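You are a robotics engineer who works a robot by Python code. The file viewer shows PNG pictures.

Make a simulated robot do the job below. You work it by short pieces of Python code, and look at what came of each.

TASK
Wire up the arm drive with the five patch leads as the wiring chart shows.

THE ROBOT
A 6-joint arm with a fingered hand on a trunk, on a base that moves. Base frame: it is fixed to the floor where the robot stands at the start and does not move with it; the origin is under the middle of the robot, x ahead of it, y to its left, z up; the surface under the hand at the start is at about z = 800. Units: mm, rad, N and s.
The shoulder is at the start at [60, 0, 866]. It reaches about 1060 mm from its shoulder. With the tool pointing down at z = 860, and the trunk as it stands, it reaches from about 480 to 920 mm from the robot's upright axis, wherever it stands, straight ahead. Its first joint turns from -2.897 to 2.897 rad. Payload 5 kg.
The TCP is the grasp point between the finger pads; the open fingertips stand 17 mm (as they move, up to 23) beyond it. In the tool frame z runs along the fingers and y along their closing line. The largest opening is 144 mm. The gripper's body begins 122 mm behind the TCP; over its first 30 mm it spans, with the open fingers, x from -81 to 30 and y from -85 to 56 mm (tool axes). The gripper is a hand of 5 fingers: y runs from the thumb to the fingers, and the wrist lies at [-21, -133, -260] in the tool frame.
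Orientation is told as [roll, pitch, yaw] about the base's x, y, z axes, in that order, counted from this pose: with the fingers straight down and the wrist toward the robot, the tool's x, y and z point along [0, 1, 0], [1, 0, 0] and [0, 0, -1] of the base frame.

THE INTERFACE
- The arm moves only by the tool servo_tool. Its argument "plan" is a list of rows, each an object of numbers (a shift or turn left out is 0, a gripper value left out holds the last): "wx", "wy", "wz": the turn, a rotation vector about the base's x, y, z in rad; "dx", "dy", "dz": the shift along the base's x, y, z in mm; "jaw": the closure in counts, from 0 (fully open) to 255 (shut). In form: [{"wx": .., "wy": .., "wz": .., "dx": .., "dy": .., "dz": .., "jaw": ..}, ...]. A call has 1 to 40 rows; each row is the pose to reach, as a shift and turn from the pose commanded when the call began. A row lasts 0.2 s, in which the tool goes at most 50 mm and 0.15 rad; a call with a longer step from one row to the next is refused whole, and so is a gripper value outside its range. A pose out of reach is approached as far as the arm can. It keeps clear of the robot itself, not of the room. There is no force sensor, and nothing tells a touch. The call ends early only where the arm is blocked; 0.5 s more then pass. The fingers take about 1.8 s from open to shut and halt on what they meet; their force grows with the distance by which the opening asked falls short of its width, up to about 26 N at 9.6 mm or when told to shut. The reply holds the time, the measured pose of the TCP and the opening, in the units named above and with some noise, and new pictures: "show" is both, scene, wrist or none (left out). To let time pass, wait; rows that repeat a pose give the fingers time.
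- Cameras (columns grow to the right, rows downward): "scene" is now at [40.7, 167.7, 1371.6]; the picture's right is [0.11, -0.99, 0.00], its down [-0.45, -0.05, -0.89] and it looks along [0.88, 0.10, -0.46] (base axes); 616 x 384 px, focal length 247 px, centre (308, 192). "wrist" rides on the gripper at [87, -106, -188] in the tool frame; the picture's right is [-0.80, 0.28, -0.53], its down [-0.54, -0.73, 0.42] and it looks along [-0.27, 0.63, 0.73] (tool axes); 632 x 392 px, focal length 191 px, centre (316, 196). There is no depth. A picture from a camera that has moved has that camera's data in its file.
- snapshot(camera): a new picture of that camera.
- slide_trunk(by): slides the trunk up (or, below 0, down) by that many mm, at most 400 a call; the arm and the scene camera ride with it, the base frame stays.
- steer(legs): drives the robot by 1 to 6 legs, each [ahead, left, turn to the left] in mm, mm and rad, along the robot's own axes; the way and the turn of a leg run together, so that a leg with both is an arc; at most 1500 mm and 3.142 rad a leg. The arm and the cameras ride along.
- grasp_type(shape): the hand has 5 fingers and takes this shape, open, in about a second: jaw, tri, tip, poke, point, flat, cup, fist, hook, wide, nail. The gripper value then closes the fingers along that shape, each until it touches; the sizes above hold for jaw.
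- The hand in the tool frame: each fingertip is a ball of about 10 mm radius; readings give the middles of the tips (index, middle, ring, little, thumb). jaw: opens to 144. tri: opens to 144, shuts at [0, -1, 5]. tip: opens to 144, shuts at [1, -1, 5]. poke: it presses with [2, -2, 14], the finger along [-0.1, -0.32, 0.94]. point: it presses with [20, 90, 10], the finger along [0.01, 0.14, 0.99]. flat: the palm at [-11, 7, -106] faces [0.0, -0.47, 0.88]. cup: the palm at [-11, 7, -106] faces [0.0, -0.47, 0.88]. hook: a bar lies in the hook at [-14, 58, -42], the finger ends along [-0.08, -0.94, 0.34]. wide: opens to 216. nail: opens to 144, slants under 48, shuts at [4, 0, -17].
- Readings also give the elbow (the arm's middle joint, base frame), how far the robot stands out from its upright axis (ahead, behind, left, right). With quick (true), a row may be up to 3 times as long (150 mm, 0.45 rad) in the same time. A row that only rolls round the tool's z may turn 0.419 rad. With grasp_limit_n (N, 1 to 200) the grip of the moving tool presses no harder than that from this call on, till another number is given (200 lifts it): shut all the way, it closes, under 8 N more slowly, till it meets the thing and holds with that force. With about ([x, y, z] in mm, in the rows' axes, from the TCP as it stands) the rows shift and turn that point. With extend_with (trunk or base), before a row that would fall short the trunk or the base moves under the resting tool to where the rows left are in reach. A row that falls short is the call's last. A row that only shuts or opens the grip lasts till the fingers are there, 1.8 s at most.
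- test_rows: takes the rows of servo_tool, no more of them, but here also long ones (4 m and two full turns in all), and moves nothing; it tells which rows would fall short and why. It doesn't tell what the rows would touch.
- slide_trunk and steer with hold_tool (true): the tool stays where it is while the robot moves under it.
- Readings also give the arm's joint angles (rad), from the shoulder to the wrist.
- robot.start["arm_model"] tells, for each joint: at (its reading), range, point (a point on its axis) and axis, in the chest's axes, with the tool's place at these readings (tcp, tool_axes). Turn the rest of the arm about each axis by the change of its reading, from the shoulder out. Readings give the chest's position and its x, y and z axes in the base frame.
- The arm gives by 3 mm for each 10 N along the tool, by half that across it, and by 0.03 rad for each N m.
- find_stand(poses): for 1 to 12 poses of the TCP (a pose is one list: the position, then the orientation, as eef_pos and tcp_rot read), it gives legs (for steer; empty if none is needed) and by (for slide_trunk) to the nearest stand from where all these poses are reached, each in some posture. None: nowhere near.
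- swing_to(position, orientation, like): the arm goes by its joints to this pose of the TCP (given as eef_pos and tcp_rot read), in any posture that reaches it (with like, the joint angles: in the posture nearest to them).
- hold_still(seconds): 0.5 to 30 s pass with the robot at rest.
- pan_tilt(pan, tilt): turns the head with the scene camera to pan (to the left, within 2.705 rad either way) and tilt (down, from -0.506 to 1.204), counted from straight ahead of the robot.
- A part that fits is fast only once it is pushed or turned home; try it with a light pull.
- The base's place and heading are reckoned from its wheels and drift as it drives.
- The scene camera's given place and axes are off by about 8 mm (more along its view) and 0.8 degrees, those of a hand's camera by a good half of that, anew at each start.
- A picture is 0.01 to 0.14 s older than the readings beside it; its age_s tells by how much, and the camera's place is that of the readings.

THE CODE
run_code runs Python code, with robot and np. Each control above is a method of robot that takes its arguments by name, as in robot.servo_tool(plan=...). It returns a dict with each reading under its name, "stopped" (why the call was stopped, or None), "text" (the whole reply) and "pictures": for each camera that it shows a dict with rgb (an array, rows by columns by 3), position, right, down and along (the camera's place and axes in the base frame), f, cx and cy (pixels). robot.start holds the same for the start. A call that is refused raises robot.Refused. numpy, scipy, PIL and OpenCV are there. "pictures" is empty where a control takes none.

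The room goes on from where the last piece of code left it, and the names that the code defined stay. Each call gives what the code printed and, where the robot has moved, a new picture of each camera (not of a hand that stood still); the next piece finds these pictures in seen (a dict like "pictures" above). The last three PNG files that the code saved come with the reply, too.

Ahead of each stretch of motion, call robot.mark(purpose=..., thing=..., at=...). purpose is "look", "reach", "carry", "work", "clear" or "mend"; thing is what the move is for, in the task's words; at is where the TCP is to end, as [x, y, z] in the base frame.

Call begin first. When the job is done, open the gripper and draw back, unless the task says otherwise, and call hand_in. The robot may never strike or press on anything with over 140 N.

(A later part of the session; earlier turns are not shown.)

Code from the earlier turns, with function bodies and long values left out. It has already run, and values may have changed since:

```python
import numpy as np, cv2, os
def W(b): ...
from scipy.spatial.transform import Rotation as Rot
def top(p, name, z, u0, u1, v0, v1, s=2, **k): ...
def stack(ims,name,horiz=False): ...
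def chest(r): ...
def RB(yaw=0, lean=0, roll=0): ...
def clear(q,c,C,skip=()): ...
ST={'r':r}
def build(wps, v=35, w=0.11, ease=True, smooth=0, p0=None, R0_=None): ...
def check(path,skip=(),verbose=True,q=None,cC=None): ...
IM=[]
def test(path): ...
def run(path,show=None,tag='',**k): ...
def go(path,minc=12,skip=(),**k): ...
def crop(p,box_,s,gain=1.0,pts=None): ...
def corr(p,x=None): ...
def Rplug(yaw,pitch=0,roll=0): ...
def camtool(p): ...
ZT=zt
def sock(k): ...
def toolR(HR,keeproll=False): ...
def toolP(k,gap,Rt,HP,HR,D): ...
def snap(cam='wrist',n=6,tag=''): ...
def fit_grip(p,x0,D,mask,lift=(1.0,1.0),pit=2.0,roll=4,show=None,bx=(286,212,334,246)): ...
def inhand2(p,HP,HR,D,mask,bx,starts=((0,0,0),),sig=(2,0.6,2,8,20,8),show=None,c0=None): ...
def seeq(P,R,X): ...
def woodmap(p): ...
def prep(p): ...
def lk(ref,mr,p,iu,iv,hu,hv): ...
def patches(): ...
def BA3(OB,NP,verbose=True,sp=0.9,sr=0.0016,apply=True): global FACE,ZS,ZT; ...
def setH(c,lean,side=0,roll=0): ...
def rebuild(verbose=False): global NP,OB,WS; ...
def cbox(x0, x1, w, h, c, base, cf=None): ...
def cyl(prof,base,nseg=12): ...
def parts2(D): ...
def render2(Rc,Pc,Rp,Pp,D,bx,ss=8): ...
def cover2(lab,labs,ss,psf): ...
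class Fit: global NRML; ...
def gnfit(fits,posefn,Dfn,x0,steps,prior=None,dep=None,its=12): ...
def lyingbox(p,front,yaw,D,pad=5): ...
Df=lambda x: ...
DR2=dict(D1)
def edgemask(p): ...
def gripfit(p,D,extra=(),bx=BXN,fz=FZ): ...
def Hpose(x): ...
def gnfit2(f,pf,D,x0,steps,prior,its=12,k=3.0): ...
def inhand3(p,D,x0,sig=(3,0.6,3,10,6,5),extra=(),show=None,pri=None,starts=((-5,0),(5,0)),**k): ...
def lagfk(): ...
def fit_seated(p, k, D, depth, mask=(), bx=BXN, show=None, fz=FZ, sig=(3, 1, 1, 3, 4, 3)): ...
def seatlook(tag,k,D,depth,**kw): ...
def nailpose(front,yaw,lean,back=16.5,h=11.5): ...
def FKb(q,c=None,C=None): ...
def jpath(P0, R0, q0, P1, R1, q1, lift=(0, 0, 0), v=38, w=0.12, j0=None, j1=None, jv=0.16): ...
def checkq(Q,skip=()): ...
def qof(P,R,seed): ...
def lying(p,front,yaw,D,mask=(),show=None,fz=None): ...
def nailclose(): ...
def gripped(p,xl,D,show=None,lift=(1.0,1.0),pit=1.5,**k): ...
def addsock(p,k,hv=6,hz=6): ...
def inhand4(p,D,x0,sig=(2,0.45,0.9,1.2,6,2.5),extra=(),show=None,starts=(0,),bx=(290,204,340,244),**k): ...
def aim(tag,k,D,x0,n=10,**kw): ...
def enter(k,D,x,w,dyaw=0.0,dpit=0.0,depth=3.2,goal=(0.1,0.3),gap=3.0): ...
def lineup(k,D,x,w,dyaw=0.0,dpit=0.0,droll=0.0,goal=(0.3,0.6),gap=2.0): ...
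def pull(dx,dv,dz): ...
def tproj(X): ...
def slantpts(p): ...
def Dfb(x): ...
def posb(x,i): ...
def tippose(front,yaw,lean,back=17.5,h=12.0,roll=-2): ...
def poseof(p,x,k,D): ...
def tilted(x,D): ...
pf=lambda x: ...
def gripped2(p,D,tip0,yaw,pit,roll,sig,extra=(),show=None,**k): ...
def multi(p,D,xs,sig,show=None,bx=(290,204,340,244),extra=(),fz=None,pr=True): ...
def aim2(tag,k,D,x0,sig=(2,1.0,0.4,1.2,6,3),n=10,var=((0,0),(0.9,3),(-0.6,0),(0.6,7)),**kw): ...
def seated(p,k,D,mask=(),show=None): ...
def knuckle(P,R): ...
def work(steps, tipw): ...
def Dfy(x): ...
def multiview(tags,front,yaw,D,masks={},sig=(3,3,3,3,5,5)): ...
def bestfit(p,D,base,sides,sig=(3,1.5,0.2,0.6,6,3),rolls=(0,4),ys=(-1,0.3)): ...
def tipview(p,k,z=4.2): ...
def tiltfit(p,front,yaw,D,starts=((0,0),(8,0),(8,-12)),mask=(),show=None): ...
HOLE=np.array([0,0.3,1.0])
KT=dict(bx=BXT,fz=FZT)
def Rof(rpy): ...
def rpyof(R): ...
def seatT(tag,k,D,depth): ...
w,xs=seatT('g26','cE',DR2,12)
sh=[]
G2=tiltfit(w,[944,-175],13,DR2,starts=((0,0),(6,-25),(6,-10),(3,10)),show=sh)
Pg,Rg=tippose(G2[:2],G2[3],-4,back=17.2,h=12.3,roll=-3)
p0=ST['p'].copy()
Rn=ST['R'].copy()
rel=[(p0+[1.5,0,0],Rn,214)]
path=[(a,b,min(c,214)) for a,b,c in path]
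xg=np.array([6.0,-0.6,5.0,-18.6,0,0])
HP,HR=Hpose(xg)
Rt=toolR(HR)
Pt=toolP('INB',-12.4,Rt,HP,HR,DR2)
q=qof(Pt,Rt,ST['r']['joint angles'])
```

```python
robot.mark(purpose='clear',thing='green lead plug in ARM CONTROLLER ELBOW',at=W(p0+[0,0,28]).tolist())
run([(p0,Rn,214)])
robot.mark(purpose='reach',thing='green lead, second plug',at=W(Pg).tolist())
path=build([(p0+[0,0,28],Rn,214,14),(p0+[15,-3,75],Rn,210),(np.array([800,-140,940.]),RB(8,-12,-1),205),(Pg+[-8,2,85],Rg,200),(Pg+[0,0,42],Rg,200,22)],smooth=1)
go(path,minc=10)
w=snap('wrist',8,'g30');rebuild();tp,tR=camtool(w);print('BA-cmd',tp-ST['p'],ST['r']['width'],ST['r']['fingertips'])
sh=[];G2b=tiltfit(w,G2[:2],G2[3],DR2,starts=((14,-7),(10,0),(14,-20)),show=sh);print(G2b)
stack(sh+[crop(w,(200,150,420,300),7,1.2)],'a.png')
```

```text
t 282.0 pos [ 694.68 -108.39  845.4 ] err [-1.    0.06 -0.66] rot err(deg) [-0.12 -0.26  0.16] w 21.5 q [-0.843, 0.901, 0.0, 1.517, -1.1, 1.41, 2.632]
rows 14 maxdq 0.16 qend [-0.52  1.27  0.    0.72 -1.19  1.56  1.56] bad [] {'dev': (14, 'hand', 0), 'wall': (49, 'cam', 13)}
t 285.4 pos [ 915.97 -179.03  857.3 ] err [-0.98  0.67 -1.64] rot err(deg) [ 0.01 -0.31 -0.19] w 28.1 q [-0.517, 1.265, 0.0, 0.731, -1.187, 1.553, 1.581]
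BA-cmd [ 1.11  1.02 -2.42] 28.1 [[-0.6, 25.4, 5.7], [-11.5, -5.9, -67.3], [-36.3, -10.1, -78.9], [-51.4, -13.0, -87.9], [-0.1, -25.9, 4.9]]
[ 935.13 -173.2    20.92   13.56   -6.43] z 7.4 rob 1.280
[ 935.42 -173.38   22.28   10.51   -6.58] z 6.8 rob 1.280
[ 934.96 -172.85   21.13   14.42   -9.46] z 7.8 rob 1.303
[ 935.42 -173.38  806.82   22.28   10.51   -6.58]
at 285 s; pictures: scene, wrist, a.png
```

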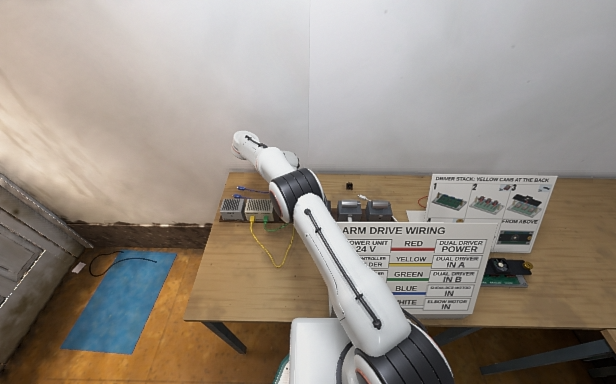

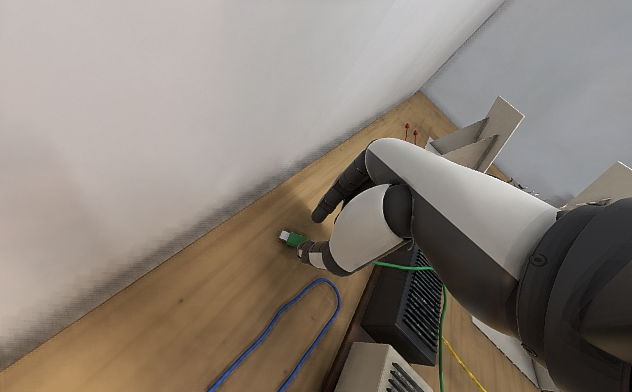

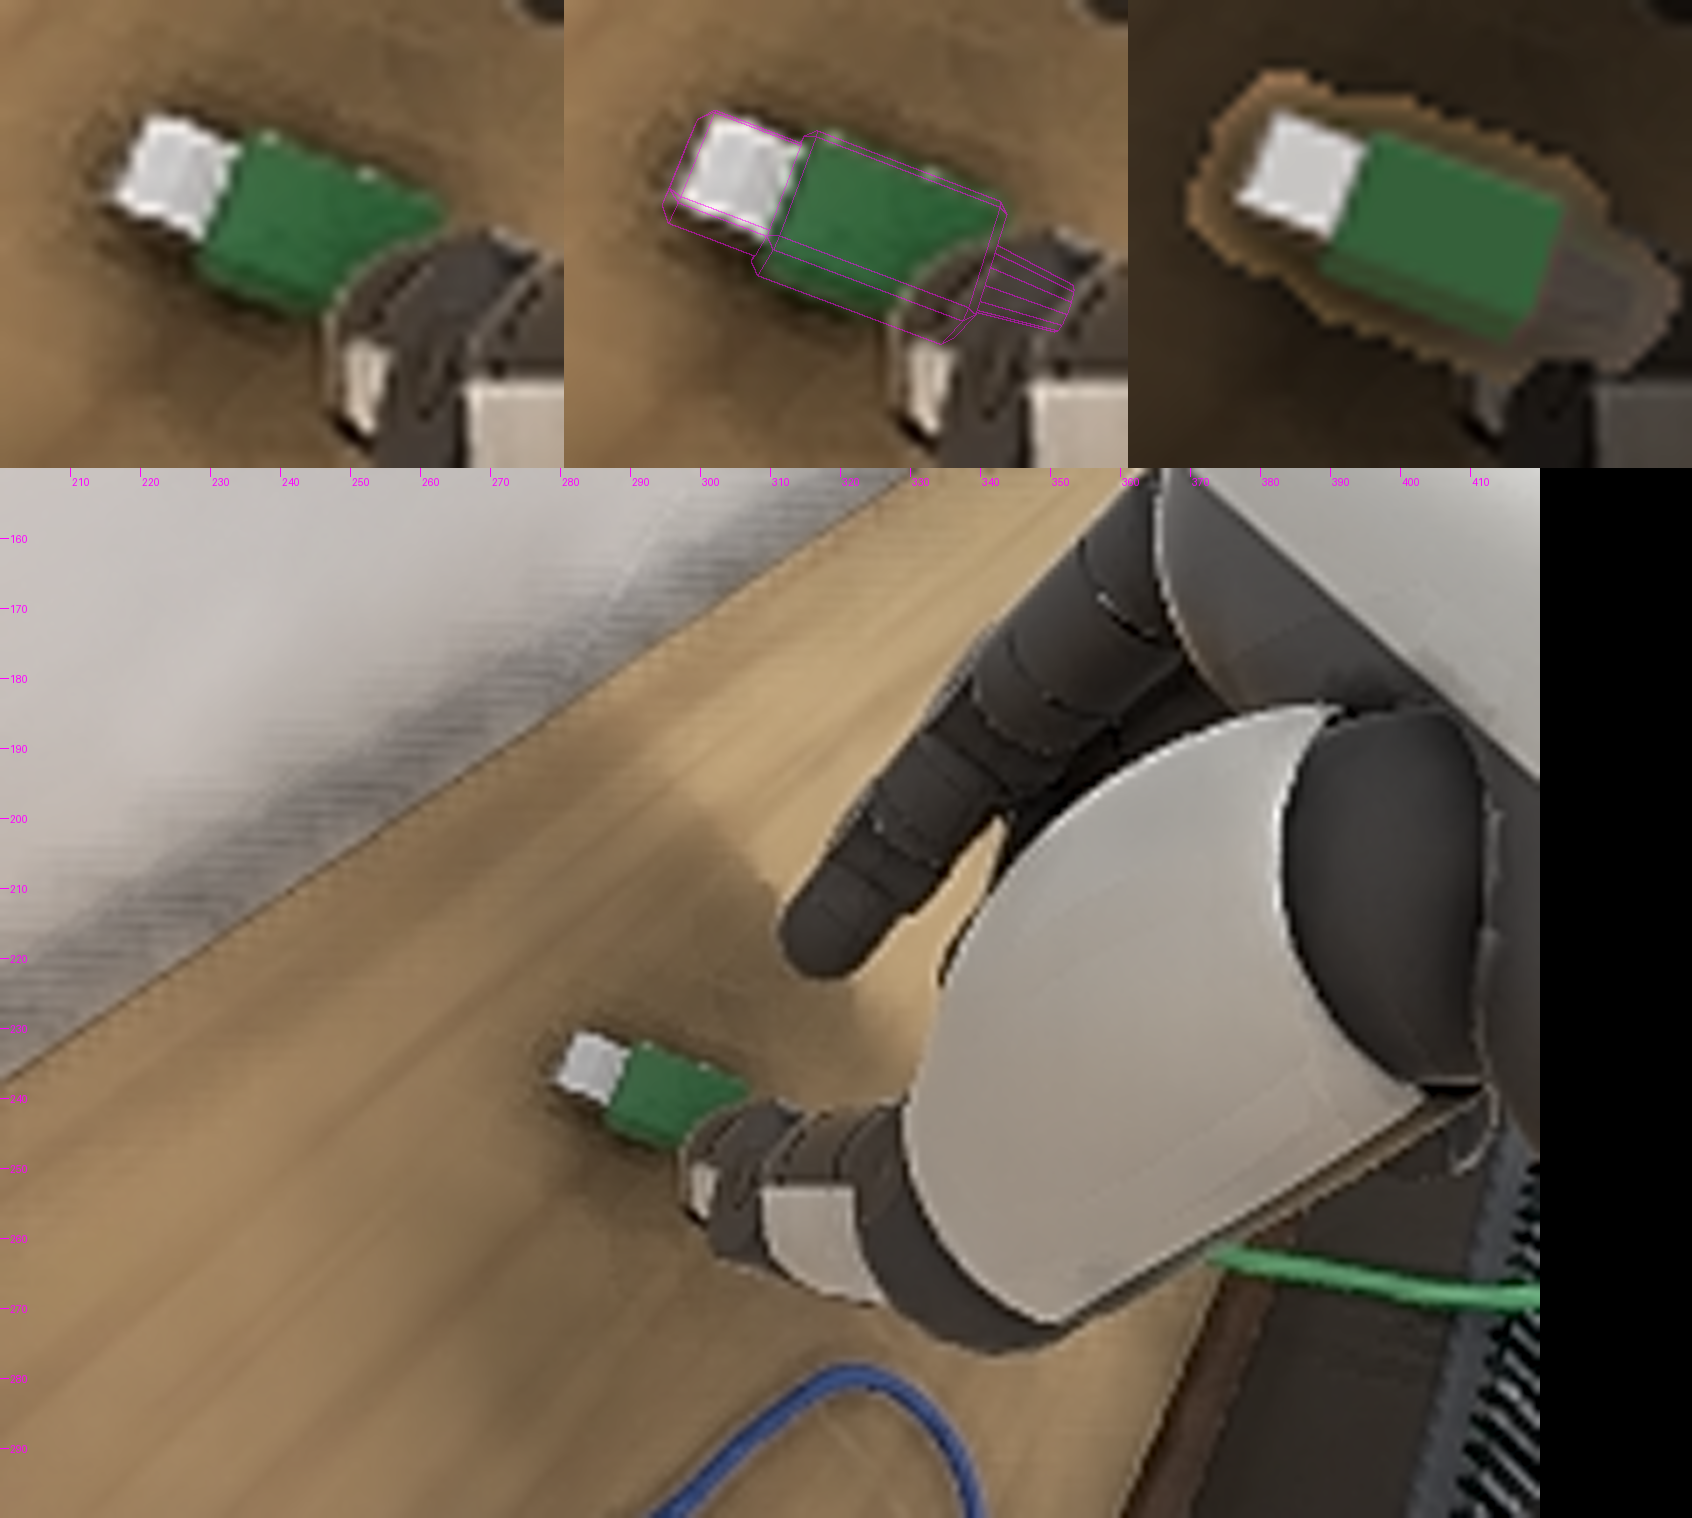

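```python
Pg,Rg=tippose([935.1,-173.2],20.5,-4,back=17.0,h=11.8,roll=-3)
Pc_=Pg-np.array([1.1,1.0,-2.3])
run(build([(Pc_+[0,0,10],Rg,202,16),(Pc_,Rg,205,6)],ease=False))
w=snap('wrist',8,'g31');rebuild();tp,tR=camtool(w);ft=np.array(ST['r']['fingertips']);print('BA-Pg',tp-Pg,'tips z',(tp+tR@ft[0])[2]-ZT,(tp+tR@ft[4])[2]-ZT)
sh=[];xin=gripped2(w,DR2,np.array([935.1,-173.2,ZT+7.6])+Rplug(20.5,14)[:,0]*12.4,20.5,14,-7,(2,2,0.5,2,4,4),show=sh,**KT)
stack(sh+[crop(w,(262,195,368,265),15,1.4)],'a.png')
```

```text
t 286.4 pos [ 916.61 -180.94  818.5 ] err [ 0.33 -0.06 -0.36] rot err(deg) [-0.08 -0.22 -0.21] w 26.7 q [-0.517, 1.323, 0.0, 0.719, -1.178, 1.501, 1.621]
BA-Pg [-0.23 -0.02  2.24] tips z 13.923126740726161 13.94737991991326
tip [ 946.31 -169.08  804.61] pitch,yaw,roll [14.21 19.98 -7.13] in hand [  5.92  -0.6    8.38 -18.36  -0.43  -4.02] tip in tool [30.   -0.79 16.37] rob 0.75 [0.0, 23.9, 6.3] [-0.3, -24.7, 3.6]
at 286 s; pictures: scene, wrist, a.png
```

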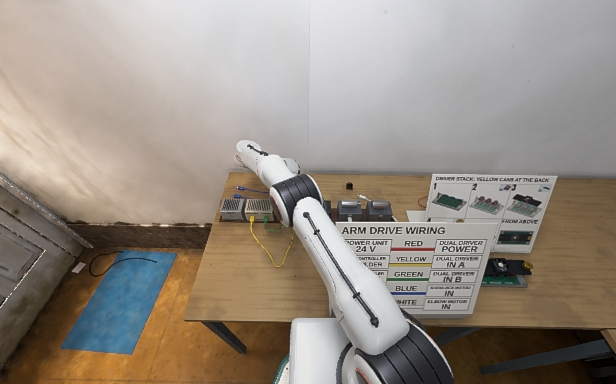

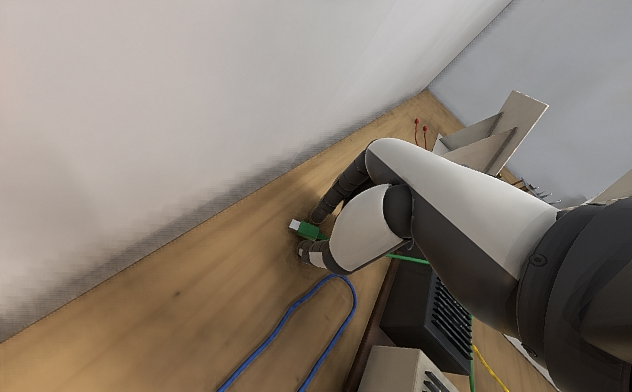

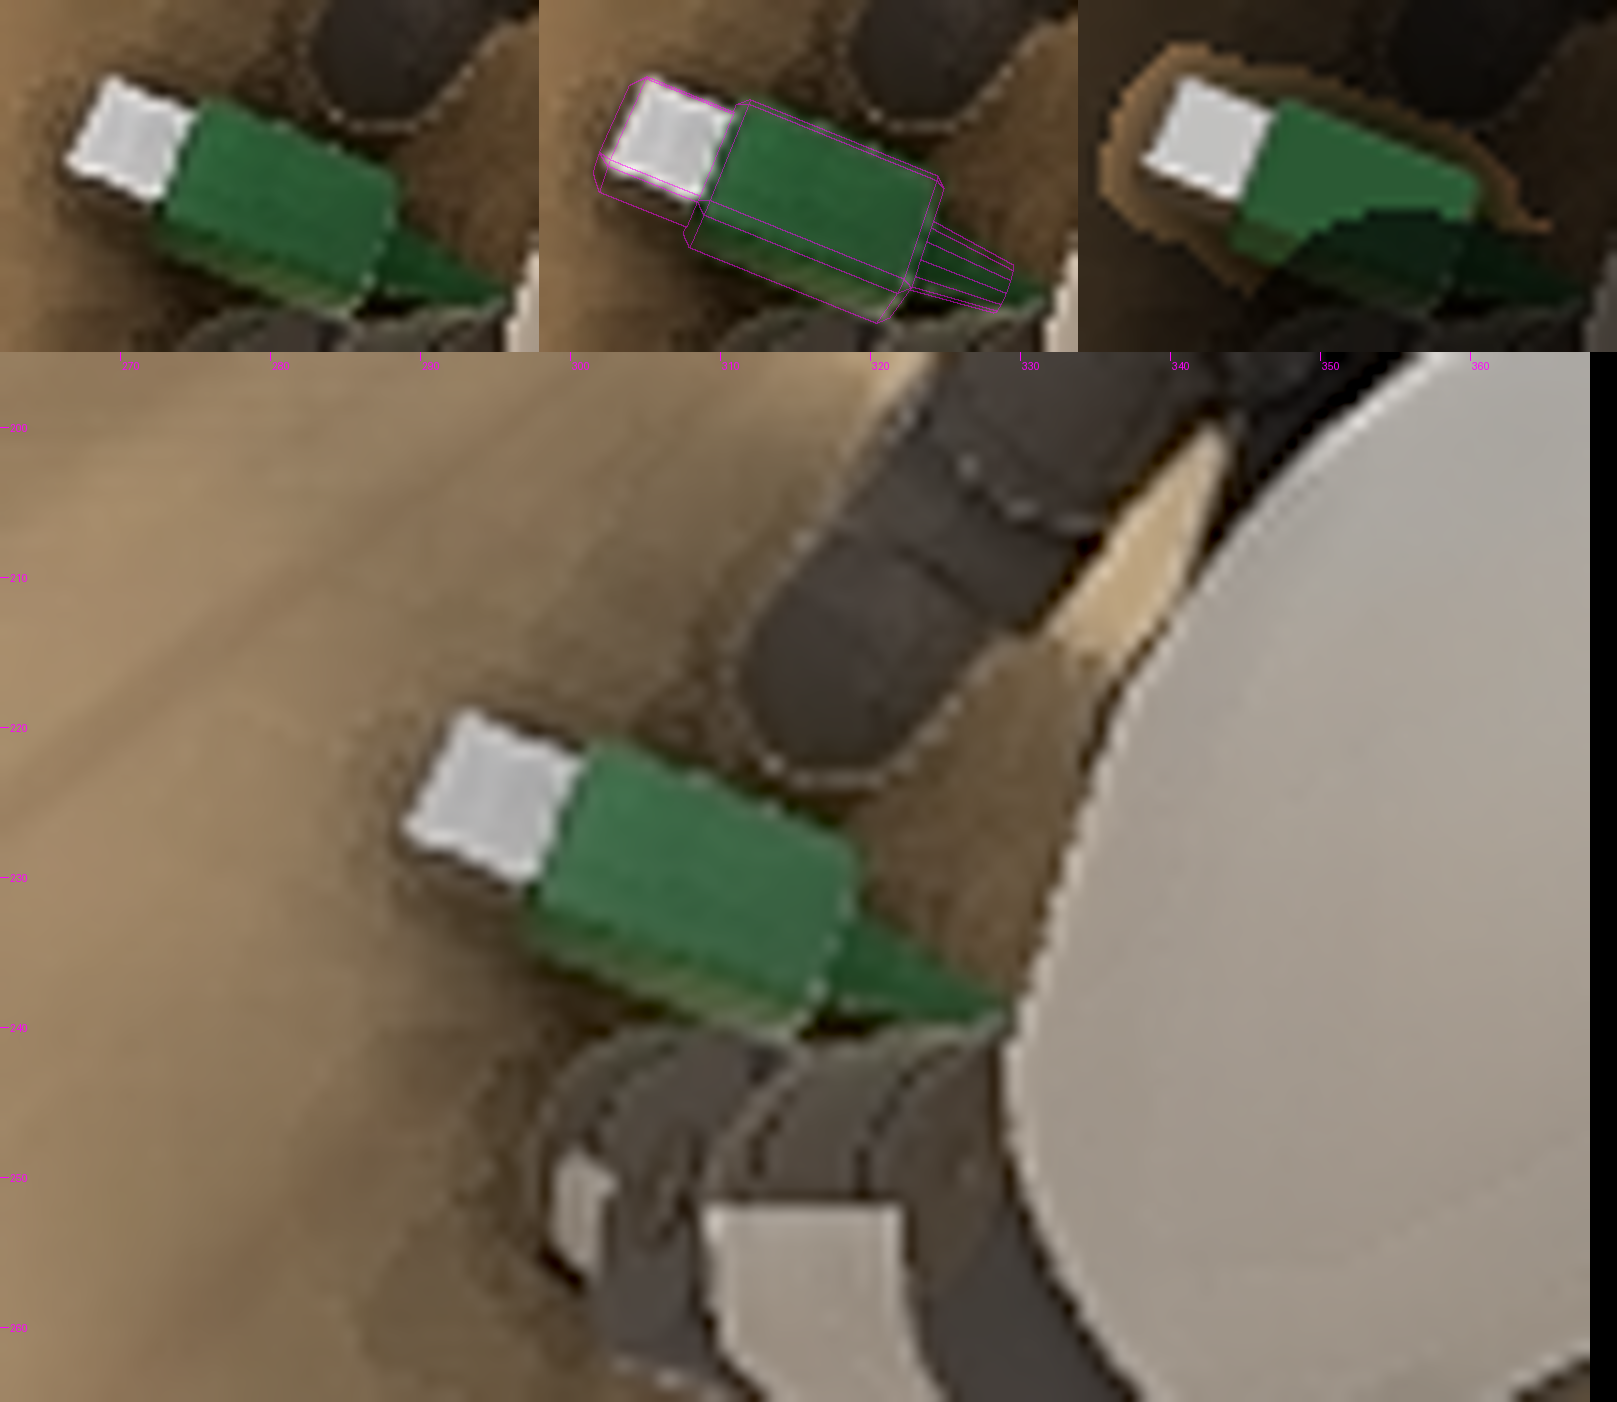

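```python
p=ST['p']+np.array([-0.7,-0.3,-0.6])
run([(p,ST['R'],212),(p,ST['R'],255)],grasp_limit_n=6);run([(p,ST['R'],255)]*2,grasp_limit_n=200)
w=snap('wrist',8,'g32');rebuild();tp,tR=camtool(w);ft=np.array(ST['r']['fingertips']);print('BA-Pg',tp-Pg,'tips z',(tp+tR@ft[0])[2]-ZT,(tp+tR@ft[4])[2]-ZT,ft[0],ft[4])
sh=[];o=multi(w,DR2,[xin+[0,0,-1.5,0,0,0],xin+[0,0,-1.5,0,0,6],xin+[0,0.8,-1.5,0,0,12]],(2,1,0.8,2,5,4),sh,**KT);x=o[0][1]
stack(sh+[crop(w,(262,195,368,265),15,1.4)],'a.png')
```

```text
t 287.5 pos [ 914.91 -179.53  817.3 ] err [-0.67  1.65 -0.96] rot err(deg) [-0.08 -0.22 -0.21] w 21.6 q [-0.517, 1.318, 0.0, 0.731, -1.178, 1.494, 1.63]
t 288.4 pos [ 914.84 -179.6   817.1 ] err [-0.74  1.58 -1.16] rot err(deg) [-0.08 -0.22 -0.21] w 16.5 q [-0.517, 1.318, 0.0, 0.731, -1.178, 1.494, 1.63]
BA-Pg [-1.81 -0.19  0.83] tips z 13.602067593318793 13.183908116381645 [ 4.4 15.7  5. ] [ -0.4 -15.1   3.4]
[  7.67  -0.59   7.04 -19.92  -7.8   -0.53] rob 0.850 tip [31.3  -4.04 15.6 ]
[  7.99  -0.48   7.13 -18.6   -9.2    0.11] rob 0.800 tip [31.72 -4.53 15.11]
[  6.05  -0.05   7.56 -20.3    3.64  13.1 ] rob 1.535 tip [29.79  1.56 16.35]
at 288 s; pictures: scene, wrist, a.png
```

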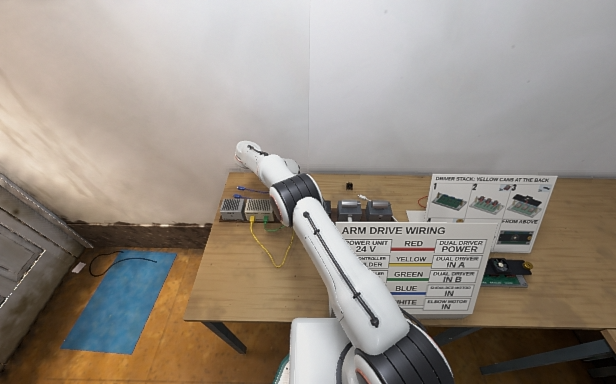

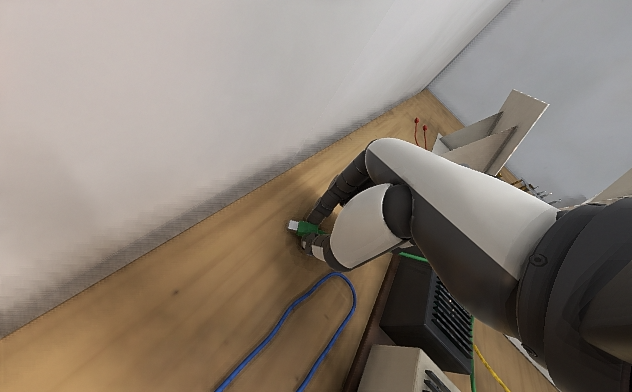

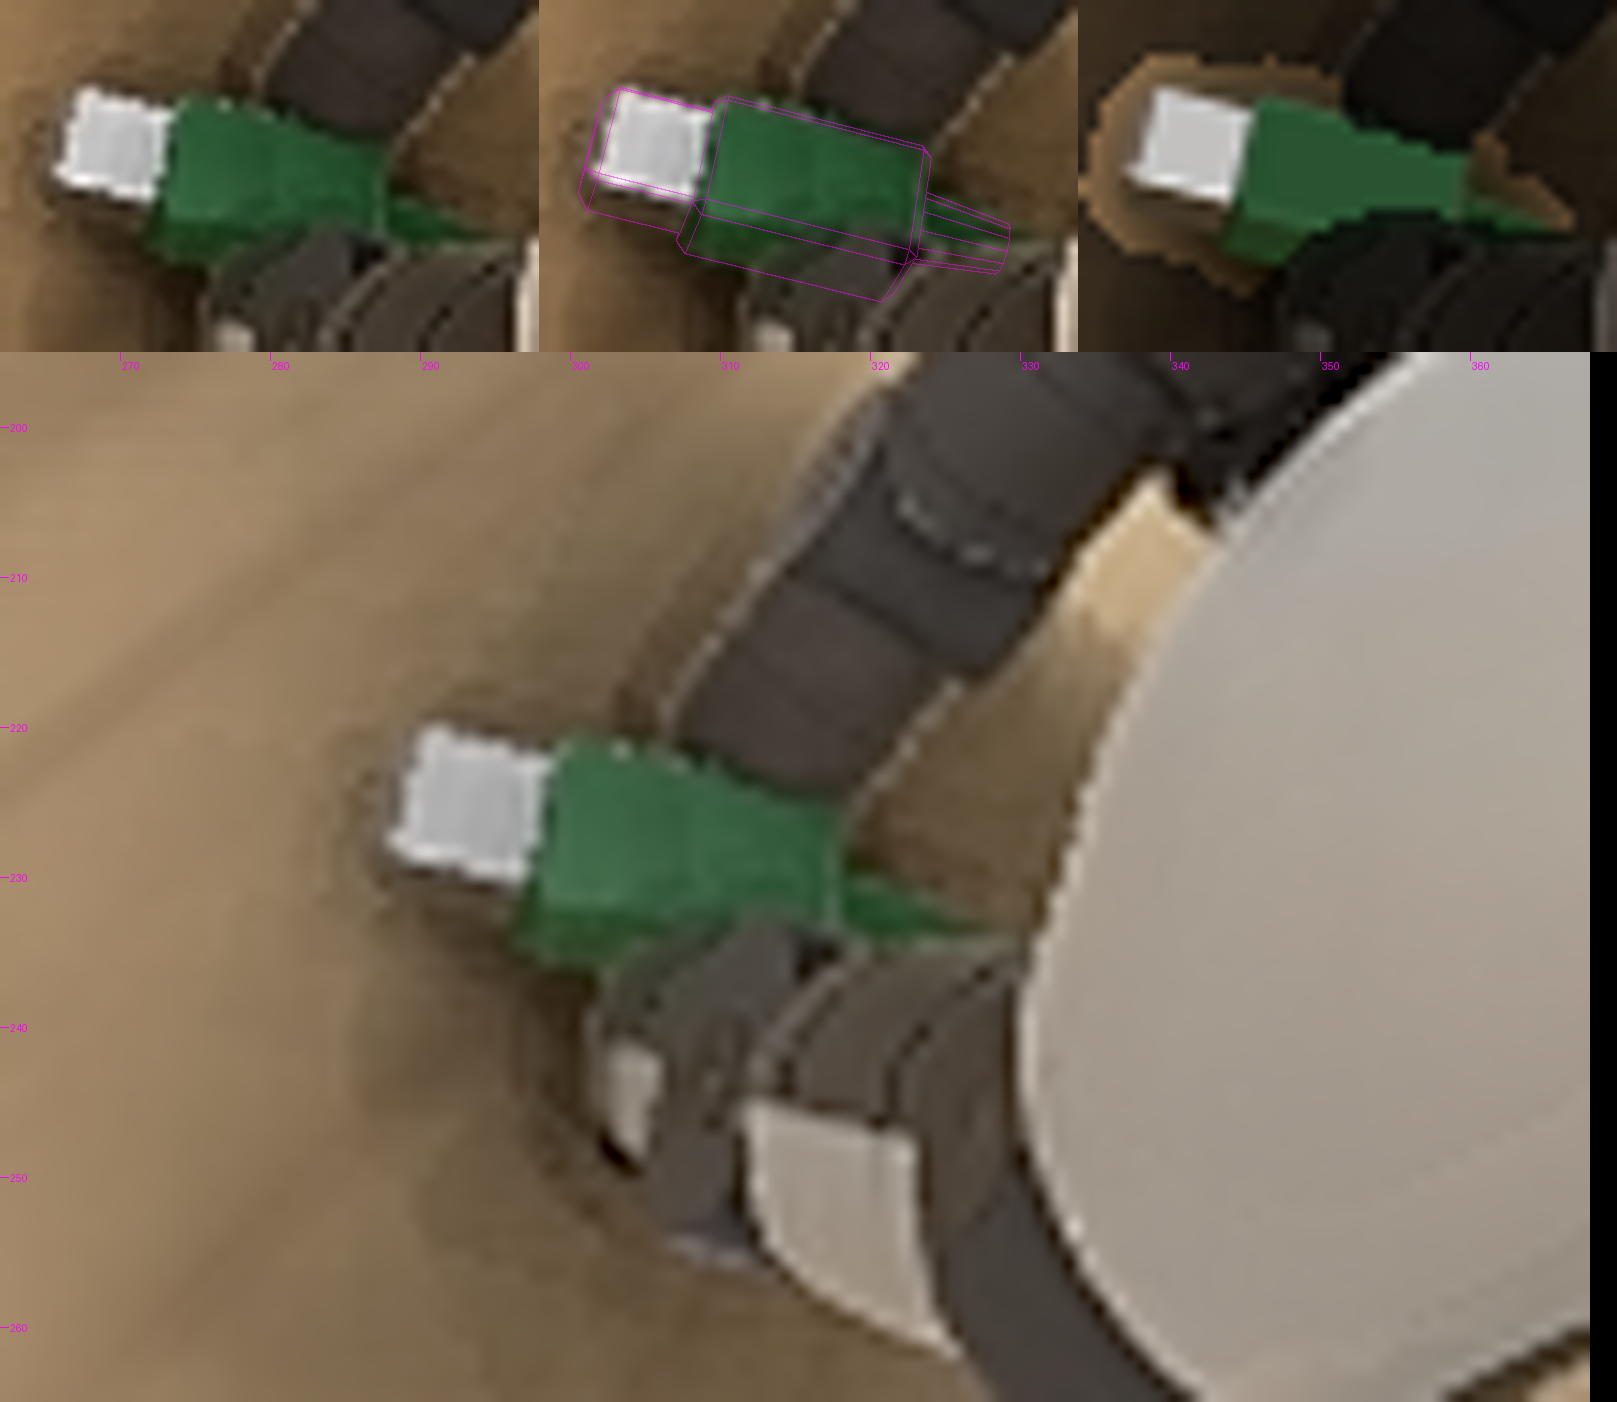

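```python
x=np.array([7.85,-0.5,7.0,-19.0,-8.7,0.0])
HP,HR=Hpose(x);Rt=toolR(HR,keeproll=True);Pt=toolP('INB',16,Rt,HP,HR,DR2)+HOLE-[0.2,0.9,-1.1]
print(Pt,Rot.from_matrix(Rt@np.diag([1,-1,-1.])).as_euler('ZXY',degrees=True))
p0=ST['p'].copy()
pathA=build([(p0+[0,0,14],ST['R'],255,7),(p0+[-4,-2,55],ST['R'],255,20),(np.array([865,-198,1000.]),RB(12,-8,-2),255),(np.array([770,-220,1120.]),RB(2,-16,0),255),(np.array([660,-235,1110.]),RB(-6,-20,0),255)],smooth=1)
q,_,_=check(pathA)
pathB=build([(np.array([615,-250,1000.]),Rt,255),(np.array([635,-258,895.]),Rt,255),(Pt+[-8,0,8],Rt,255,22),(Pt,Rt,255,8)],smooth=1,p0=pathA[-1][0],R0_=pathA[-1][1])
check(pathB,q=q);print(test(pathA+pathB)[:100])
```

```text
[ 667.11 -261.19  847.92] [ -9.06   0.   -19.  ]
rows 18 maxdq 0.10 qend [-0.72  0.24  0.    1.83 -1.19  1.73  2.21] bad [] {'wall': (52, 'cam', 0), 'dev': (59, 'hand', 0)}
rows 12 maxdq 0.08 qend [-0.66  0.7   0.    1.9  -1.11  1.21  2.75] bad [] {'dev': (38, 'hand', 11)}
every row is in reach
fingertips at the last pose, as now bent (base frame): [[670.0, 278.0, 844.0],
at 288 s; pictures: scene, wrist
```

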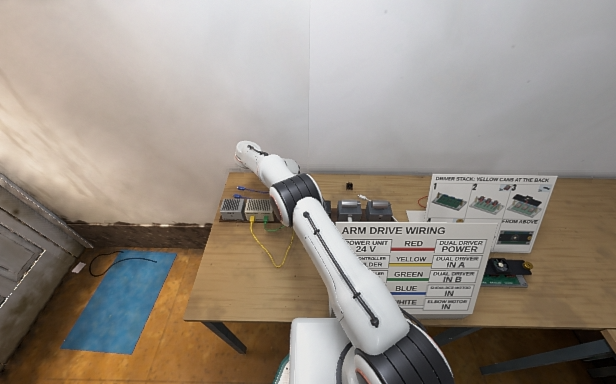

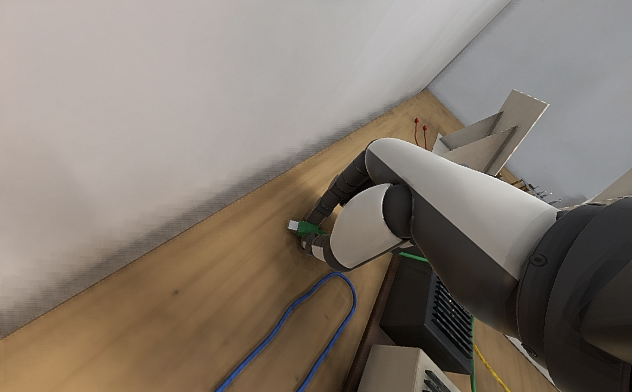

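```python
robot.mark(purpose='carry',thing='green lead plug to DUAL DRIVER IN B',at=W(Pt).tolist())
go(pathA)
w=snap('wrist',8,'g33');sh=[];print(ST['r']['fingertips'][0],ST['r']['fingertips'][4])
o=multi(w,DR2,[x,x+[0,0,0,0,0,5]],(2,1,0.8,3,5,4),sh,**KT)
stack(sh+[crop(w,(200,100,632,392),4,1.2)],'a.png')
```

```text
rows 18 maxdq 0.10 qend [-0.72  0.24  0.    1.83 -1.19  1.73  2.21] bad [] {'wall': (52, 'cam', 0), 'dev': (59, 'hand', 0)}
t 292.5 pos [ 656.57 -234.7  1108.8 ] err [-3.43  0.3  -1.2 ] rot err(deg) [-0.15 -0.38  0.27] w 16.3 q [-0.726, 0.234, 0.0, 1.84, -1.194, 1.728, 2.213]
[1.8, 15.1, 4.8] [-0.4, -15.1, 3.4]
Traceback (most recent call last):
  File "code268", line 4, in <module>
    o=multi(w,DR2,[x,x+[0,0,0,0,0,5]],(2,1,0.8,3,5,4),sh,**KT)
  File "code217", line 3, in multi
    f=gripfit(p,D,list(extra)+edgemask(p),bx=bx,fz=fz or FZN);f.ss=12;Rc,Pc=mount();pf=lambda x:(Rc,Pc,*Hpose(x)[::-1]);out=[]
                              ~~~~~~~~^^^
  File "code129", line 4, in edgemask
    q=corr(p);a=[proj(q,W([uface(v)+du,v,868.5])) for du,v in((0.6,q['Pb'][1]-250),(0.6,q['Pb'][1]-10),(60,q['Pb'][1]-10),(60,q['Pb'][1]-250))]
                                                                   ~^^^^^^
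KeyError: 'Pb'
at 293 s; pictures: scene, wrist
```

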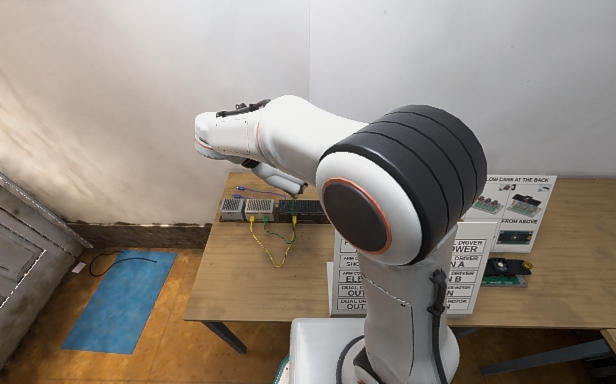

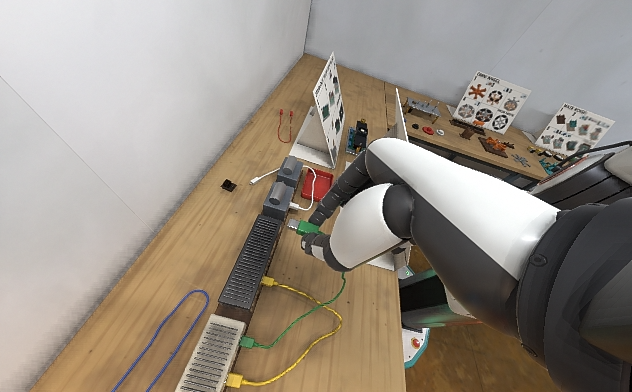

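```python
rebuild();sh=[]
o=multi(w,DR2,[x+[-1,0,0,0,4,0],x+[-1,0,0,0,4,5],x+[-1,0,0,0,4,-5]],(2,1,0.8,3,5,4),sh,**KT)
stack(sh+[crop(w,(262,195,368,265),15,1.2)],'a.png')
```

```text
[  7.58  -0.18   7.07 -18.93  -2.87  -8.11] rob 1.071 tip [31.55 -1.45 15.3 ]
[  7.33   0.05   7.23 -21.14  -1.97   2.47] rob 0.977 tip [30.98 -0.82 16.37]
[  7.62  -0.28   6.92 -19.48  -2.59  -8.3 ] rob 1.072 tip [31.51 -1.43 15.37]
at 293 s; pictures: a.png
```

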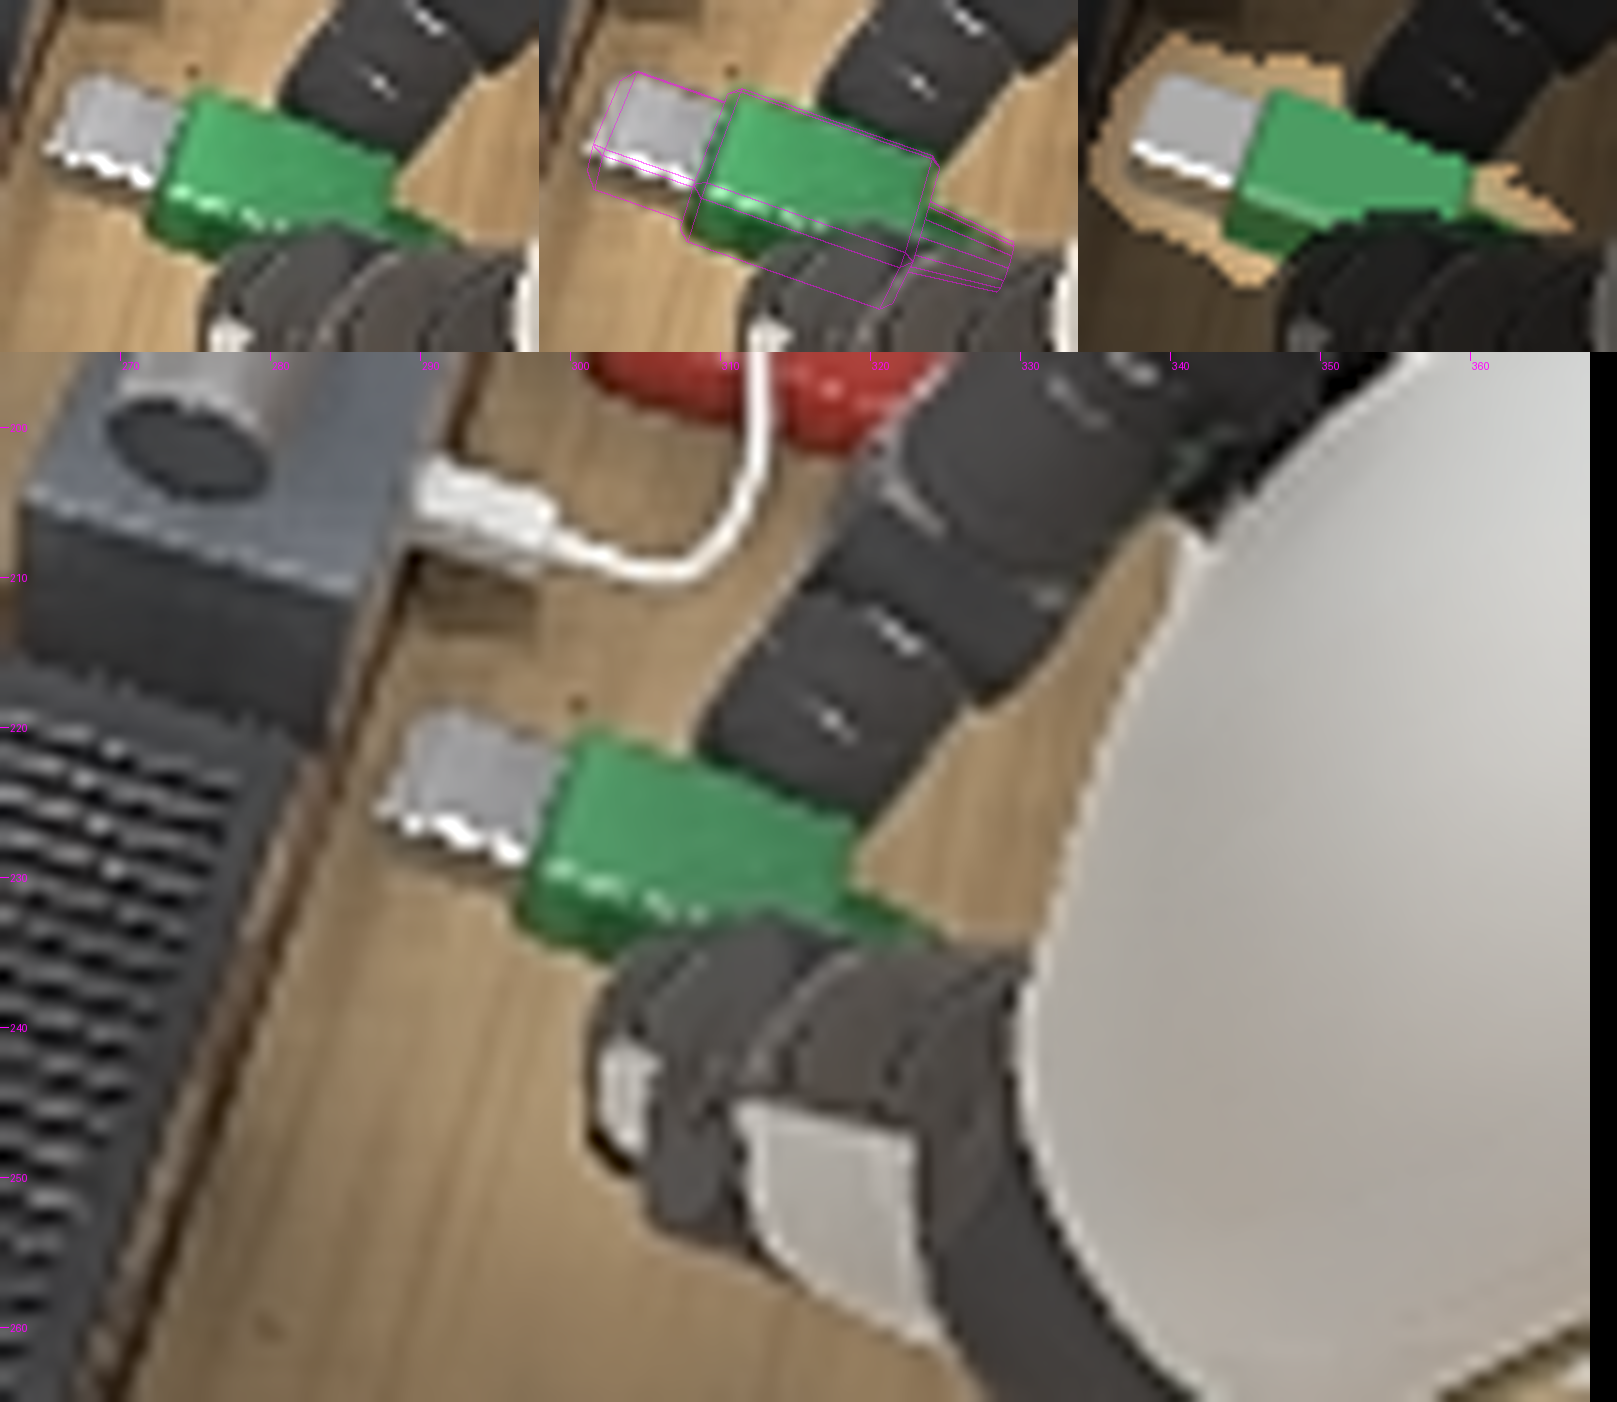

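```python
x=np.array([7.35,0.0,7.1,-20.0,-2.6,-1.5])
HP,HR=Hpose(x);Rt=toolR(HR,keeproll=True);Pt=toolP('INB',10,Rt,HP,HR,DR2)+HOLE-[0.2,0.9,-1.1]
print(Pt,Rot.from_matrix(Rt@np.diag([1,-1,-1.])).as_euler('ZXY',degrees=True))
robot.mark(purpose='carry',thing='green lead plug to DUAL DRIVER IN B',at=W(Pt).tolist())
pathB=build([(np.array([622,-252,1000.]),Rt,255),(np.array([640,-260,895.]),Rt,255),(Pt+[-9,0,5],Rt,255,22),(Pt,Rt,255,7)],smooth=1)
go(pathB)
w,x=aim2('g34','INB',DR2,x+[0,0,0,0,0,4],var=((0,0),(0.6,3),(-0.6,0)),**KT)
```

```text
[ 673.44 -261.9   848.01] [ -2.97   1.5  -19.93]
rows 12 maxdq 0.10 qend [-0.65  0.66  0.    1.97 -1.17  1.11  2.78] bad [] {'chart': (64, 'hand', 3), 'dev': (36, 'hand', 11)}
t 295.7 pos [ 671.79 -260.5   848.8 ] err [-1.65  1.4   0.79] rot err(deg) [-0.19 -0.11 -0.19] w 16.0 q [-0.654, 0.663, 0.0, 1.969, -1.168, 1.114, 2.789]
rot [-0.18 -0.09 -0.3 ] obs 77 w 16.0 [2.2, 13.9, 5.2] [1.2, -16.8, 3.5]
[  8.38  -0.19   7.18 -18.59  -2.54   3.62] rob 1.010 tip [32.4  -1.32 15.26]
[  8.38  -0.12   7.2  -18.83  -2.93   4.54] rob 1.026 tip [32.36 -1.42 15.37]
[  8.42  -0.24   7.18 -18.55  -2.55   3.61] rob 1.017 tip [32.45 -1.37 15.25]
tip-sock [-9.28  0.7   2.62] yaw -0.8 up 1.5 roll 4.9 TCP-sock [-44.97   1.33   5.82] lag [-0.08  1.33 -0.43]
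at 296 s; pictures: scene, wrist, a.png
```

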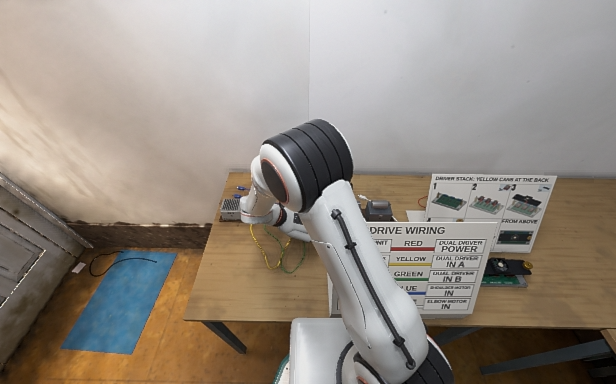

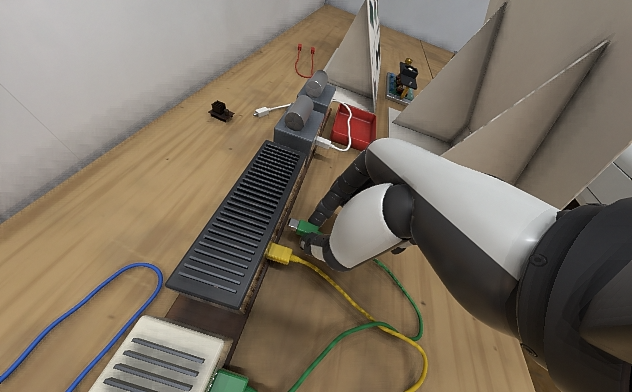

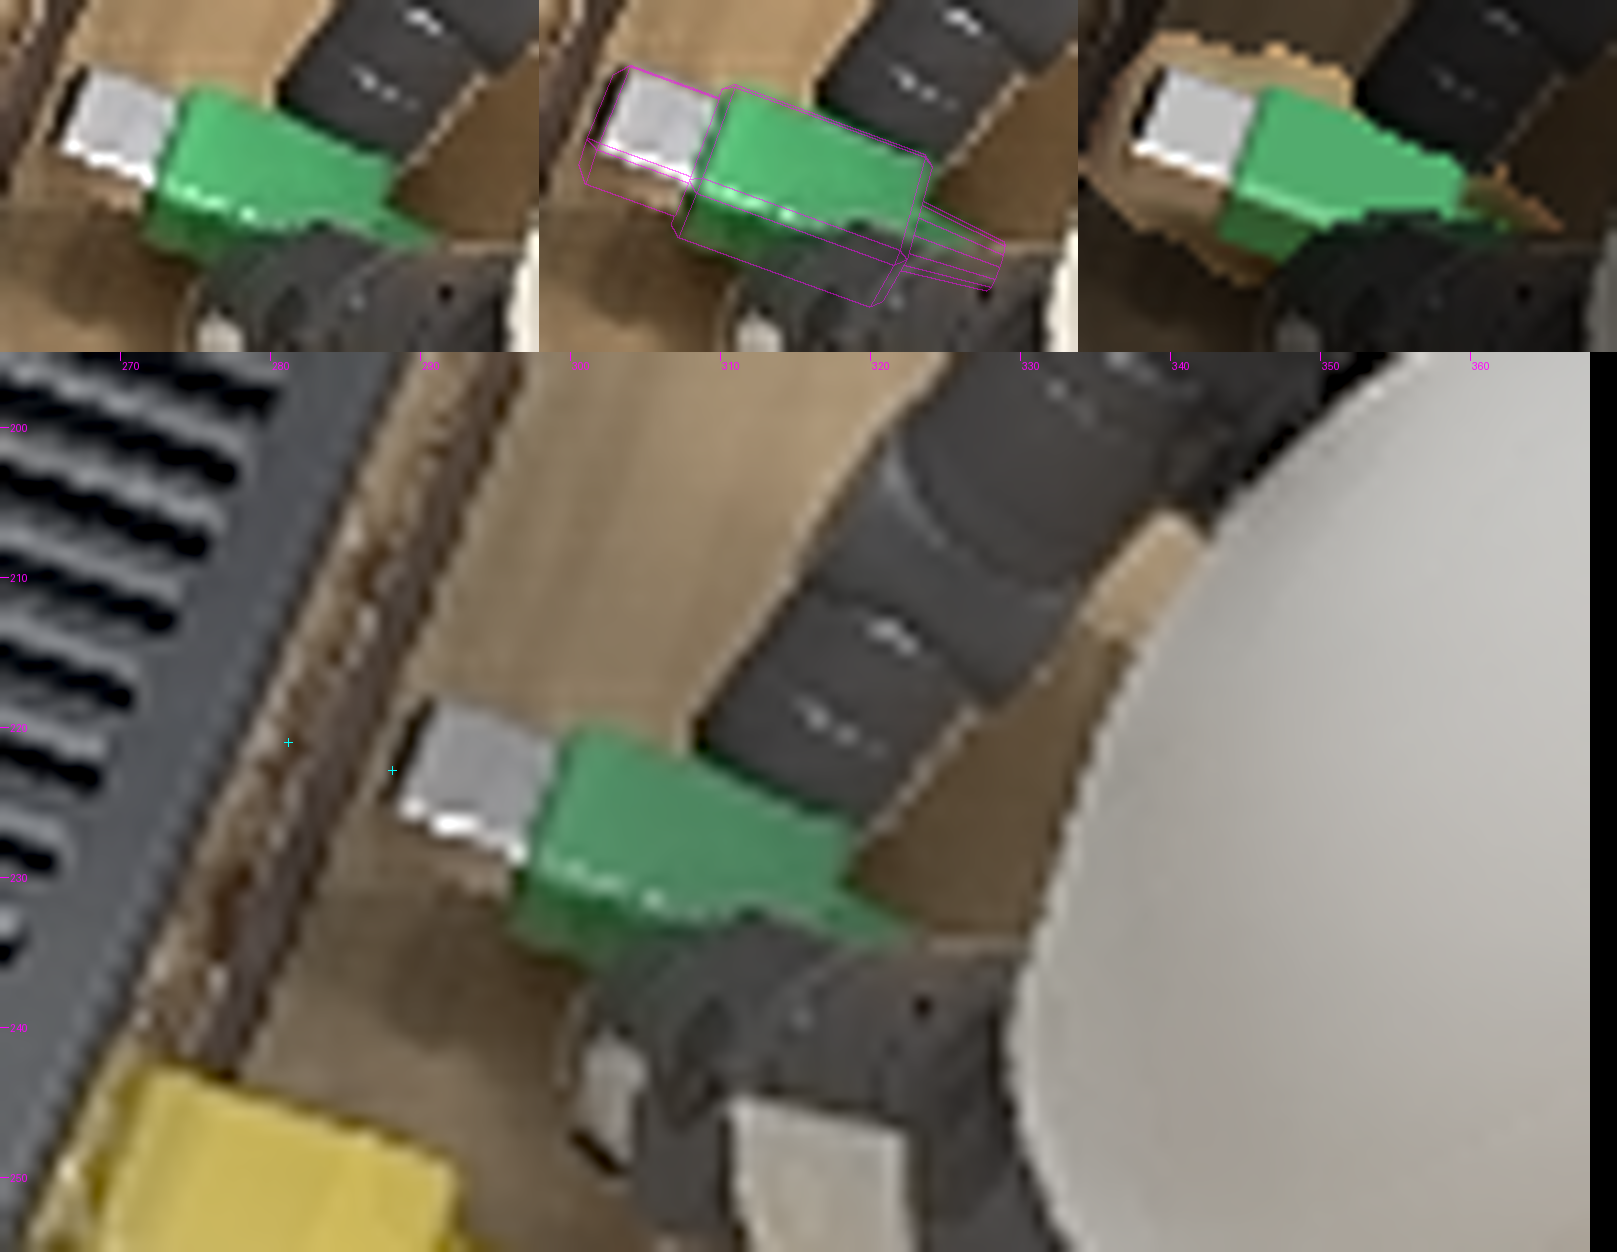

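```python
sh=[];xs=seated(w,'INA',DR2,show=sh)
q=corr(w)
for k,e in (('INA',xs[1:3]),):
    d=sock(k)-q['Pb'];d=d[1:]/np.linalg.norm(d[1:]);print('LOS',d,'perp',np.array([d[1],-d[0]])@e)
d=sock('INB')-q['Pb'];d=d[1:]/np.linalg.norm(d[1:]);print('LOS INB',d,'nose perp',np.array([d[1],-d[0]])@np.array([0.7,2.62]))
for t in ['g20','g26','g33']:
    p=[q for q in IM if q['tag']==t][-1]
    for k in ('INA','cS'):
        try:
            xs_=seated(p,k,DR2);d=sock(k)-corr(p)['Pb'];d=d[1:]/np.linalg.norm(d[1:]);print('   LOS',d,'perp',np.array([d[1],-d[0]])@xs_[1:3])
        except Exception as e: print(e)
stack(sh,'a.png')
```

```text
g34 INA front-sock [-0.16  0.5   0.17] down,yaw,roll [-1.77  1.26  1.25] rob 1.45
LOS [-0.32 -0.95] perp -0.41908187092587373
LOS INB [-0.46 -0.89] nose perp 0.5726270625947947
g20 INA front-sock [ 0.18 -0.4   0.05] down,yaw,roll [-1.15  0.86  0.42] rob 1.73
   LOS [-0.76 -0.65] perp 0.29950960625372713
g20 cS front-sock [-0.31  0.29 -0.09] down,yaw,roll [-3.09  1.45  4.91] rob 1.62
   LOS [-0.35 -0.94] perp -0.30288953147832715
g26 INA front-sock [-0.08 -0.07  0.04] down,yaw,roll [-1.3   0.61  1.66] rob 1.90
   LOS [-0.72 -0.69] perp 0.07596480264535176
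g26 cS front-sock [-0.55  0.15 -0.13] down,yaw,roll [-3.92  0.98  5.17] rob 1.15
   LOS [-0.28 -0.96] perp -0.17855993969248027
g33 INA front-sock [-0.71  0.44 -0.04] down,yaw,roll [-2.02  0.62  0.8 ] rob 1.12
   LOS [-0.21 -0.98] perp -0.4363218452234802
g33 cS front-sock [-1.78  0.39 -0.05] down,yaw,roll [ 2.66  1.87 -1.73] rob 1.37
   LOS [ 0.13 -0.99] perp -0.3855771566748225
at 296 s; pictures: a.png
```

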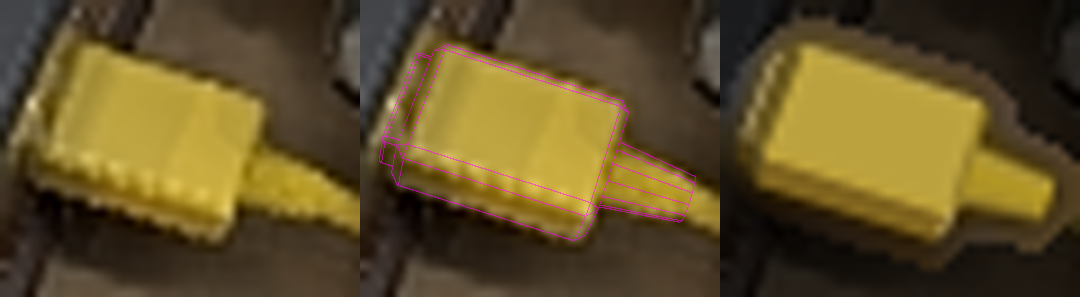

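```python
robot.mark(purpose='work',thing='green lead plug into DUAL DRIVER IN B',at=W(ST['p']+[22,0,-2]).tolist())
lineup('INB',DR2,x,w,dyaw=0.0,dpit=0.5,droll=0.5,goal=(0.6,0.8),gap=2.0)
w,x=aim2('g35','INB',DR2,x,var=((0,0),(0.6,3),(-0.6,0)),**KT)
```

```text
t 296.7 pos [ 679.07 -261.27  845.9 ] err [-1.62  0.74  0.01] rot err(deg) [-0.08 -0.1  -0.2 ] w 16.0 q [-0.644, 0.675, 0.0, 1.957, -1.175, 1.098, 2.798]
rot [-0.18 -0.02 -0.28] obs 79 w 16.0 [2.2, 13.9, 5.2] [1.2, -16.8, 3.5]
[  8.19  -0.3    7.37 -18.21  -2.86   4.95] rob 1.225 tip [32.26 -1.57 15.28]
[  8.25  -0.25   7.29 -17.89  -2.63   4.3 ] rob 1.231 tip [32.37 -1.42 15.08]
[  8.24  -0.38   7.27 -18.12  -2.86   5.05] rob 1.225 tip [32.32 -1.64 15.15]
tip-sock [-1.99  0.91 -0.08] yaw -0.5 up 2.4 roll 6.8 TCP-sock [-37.61   1.19   2.77] lag [ 0.02  1.29 -1.37]
at 297 s; pictures: scene, wrist, a.png
```

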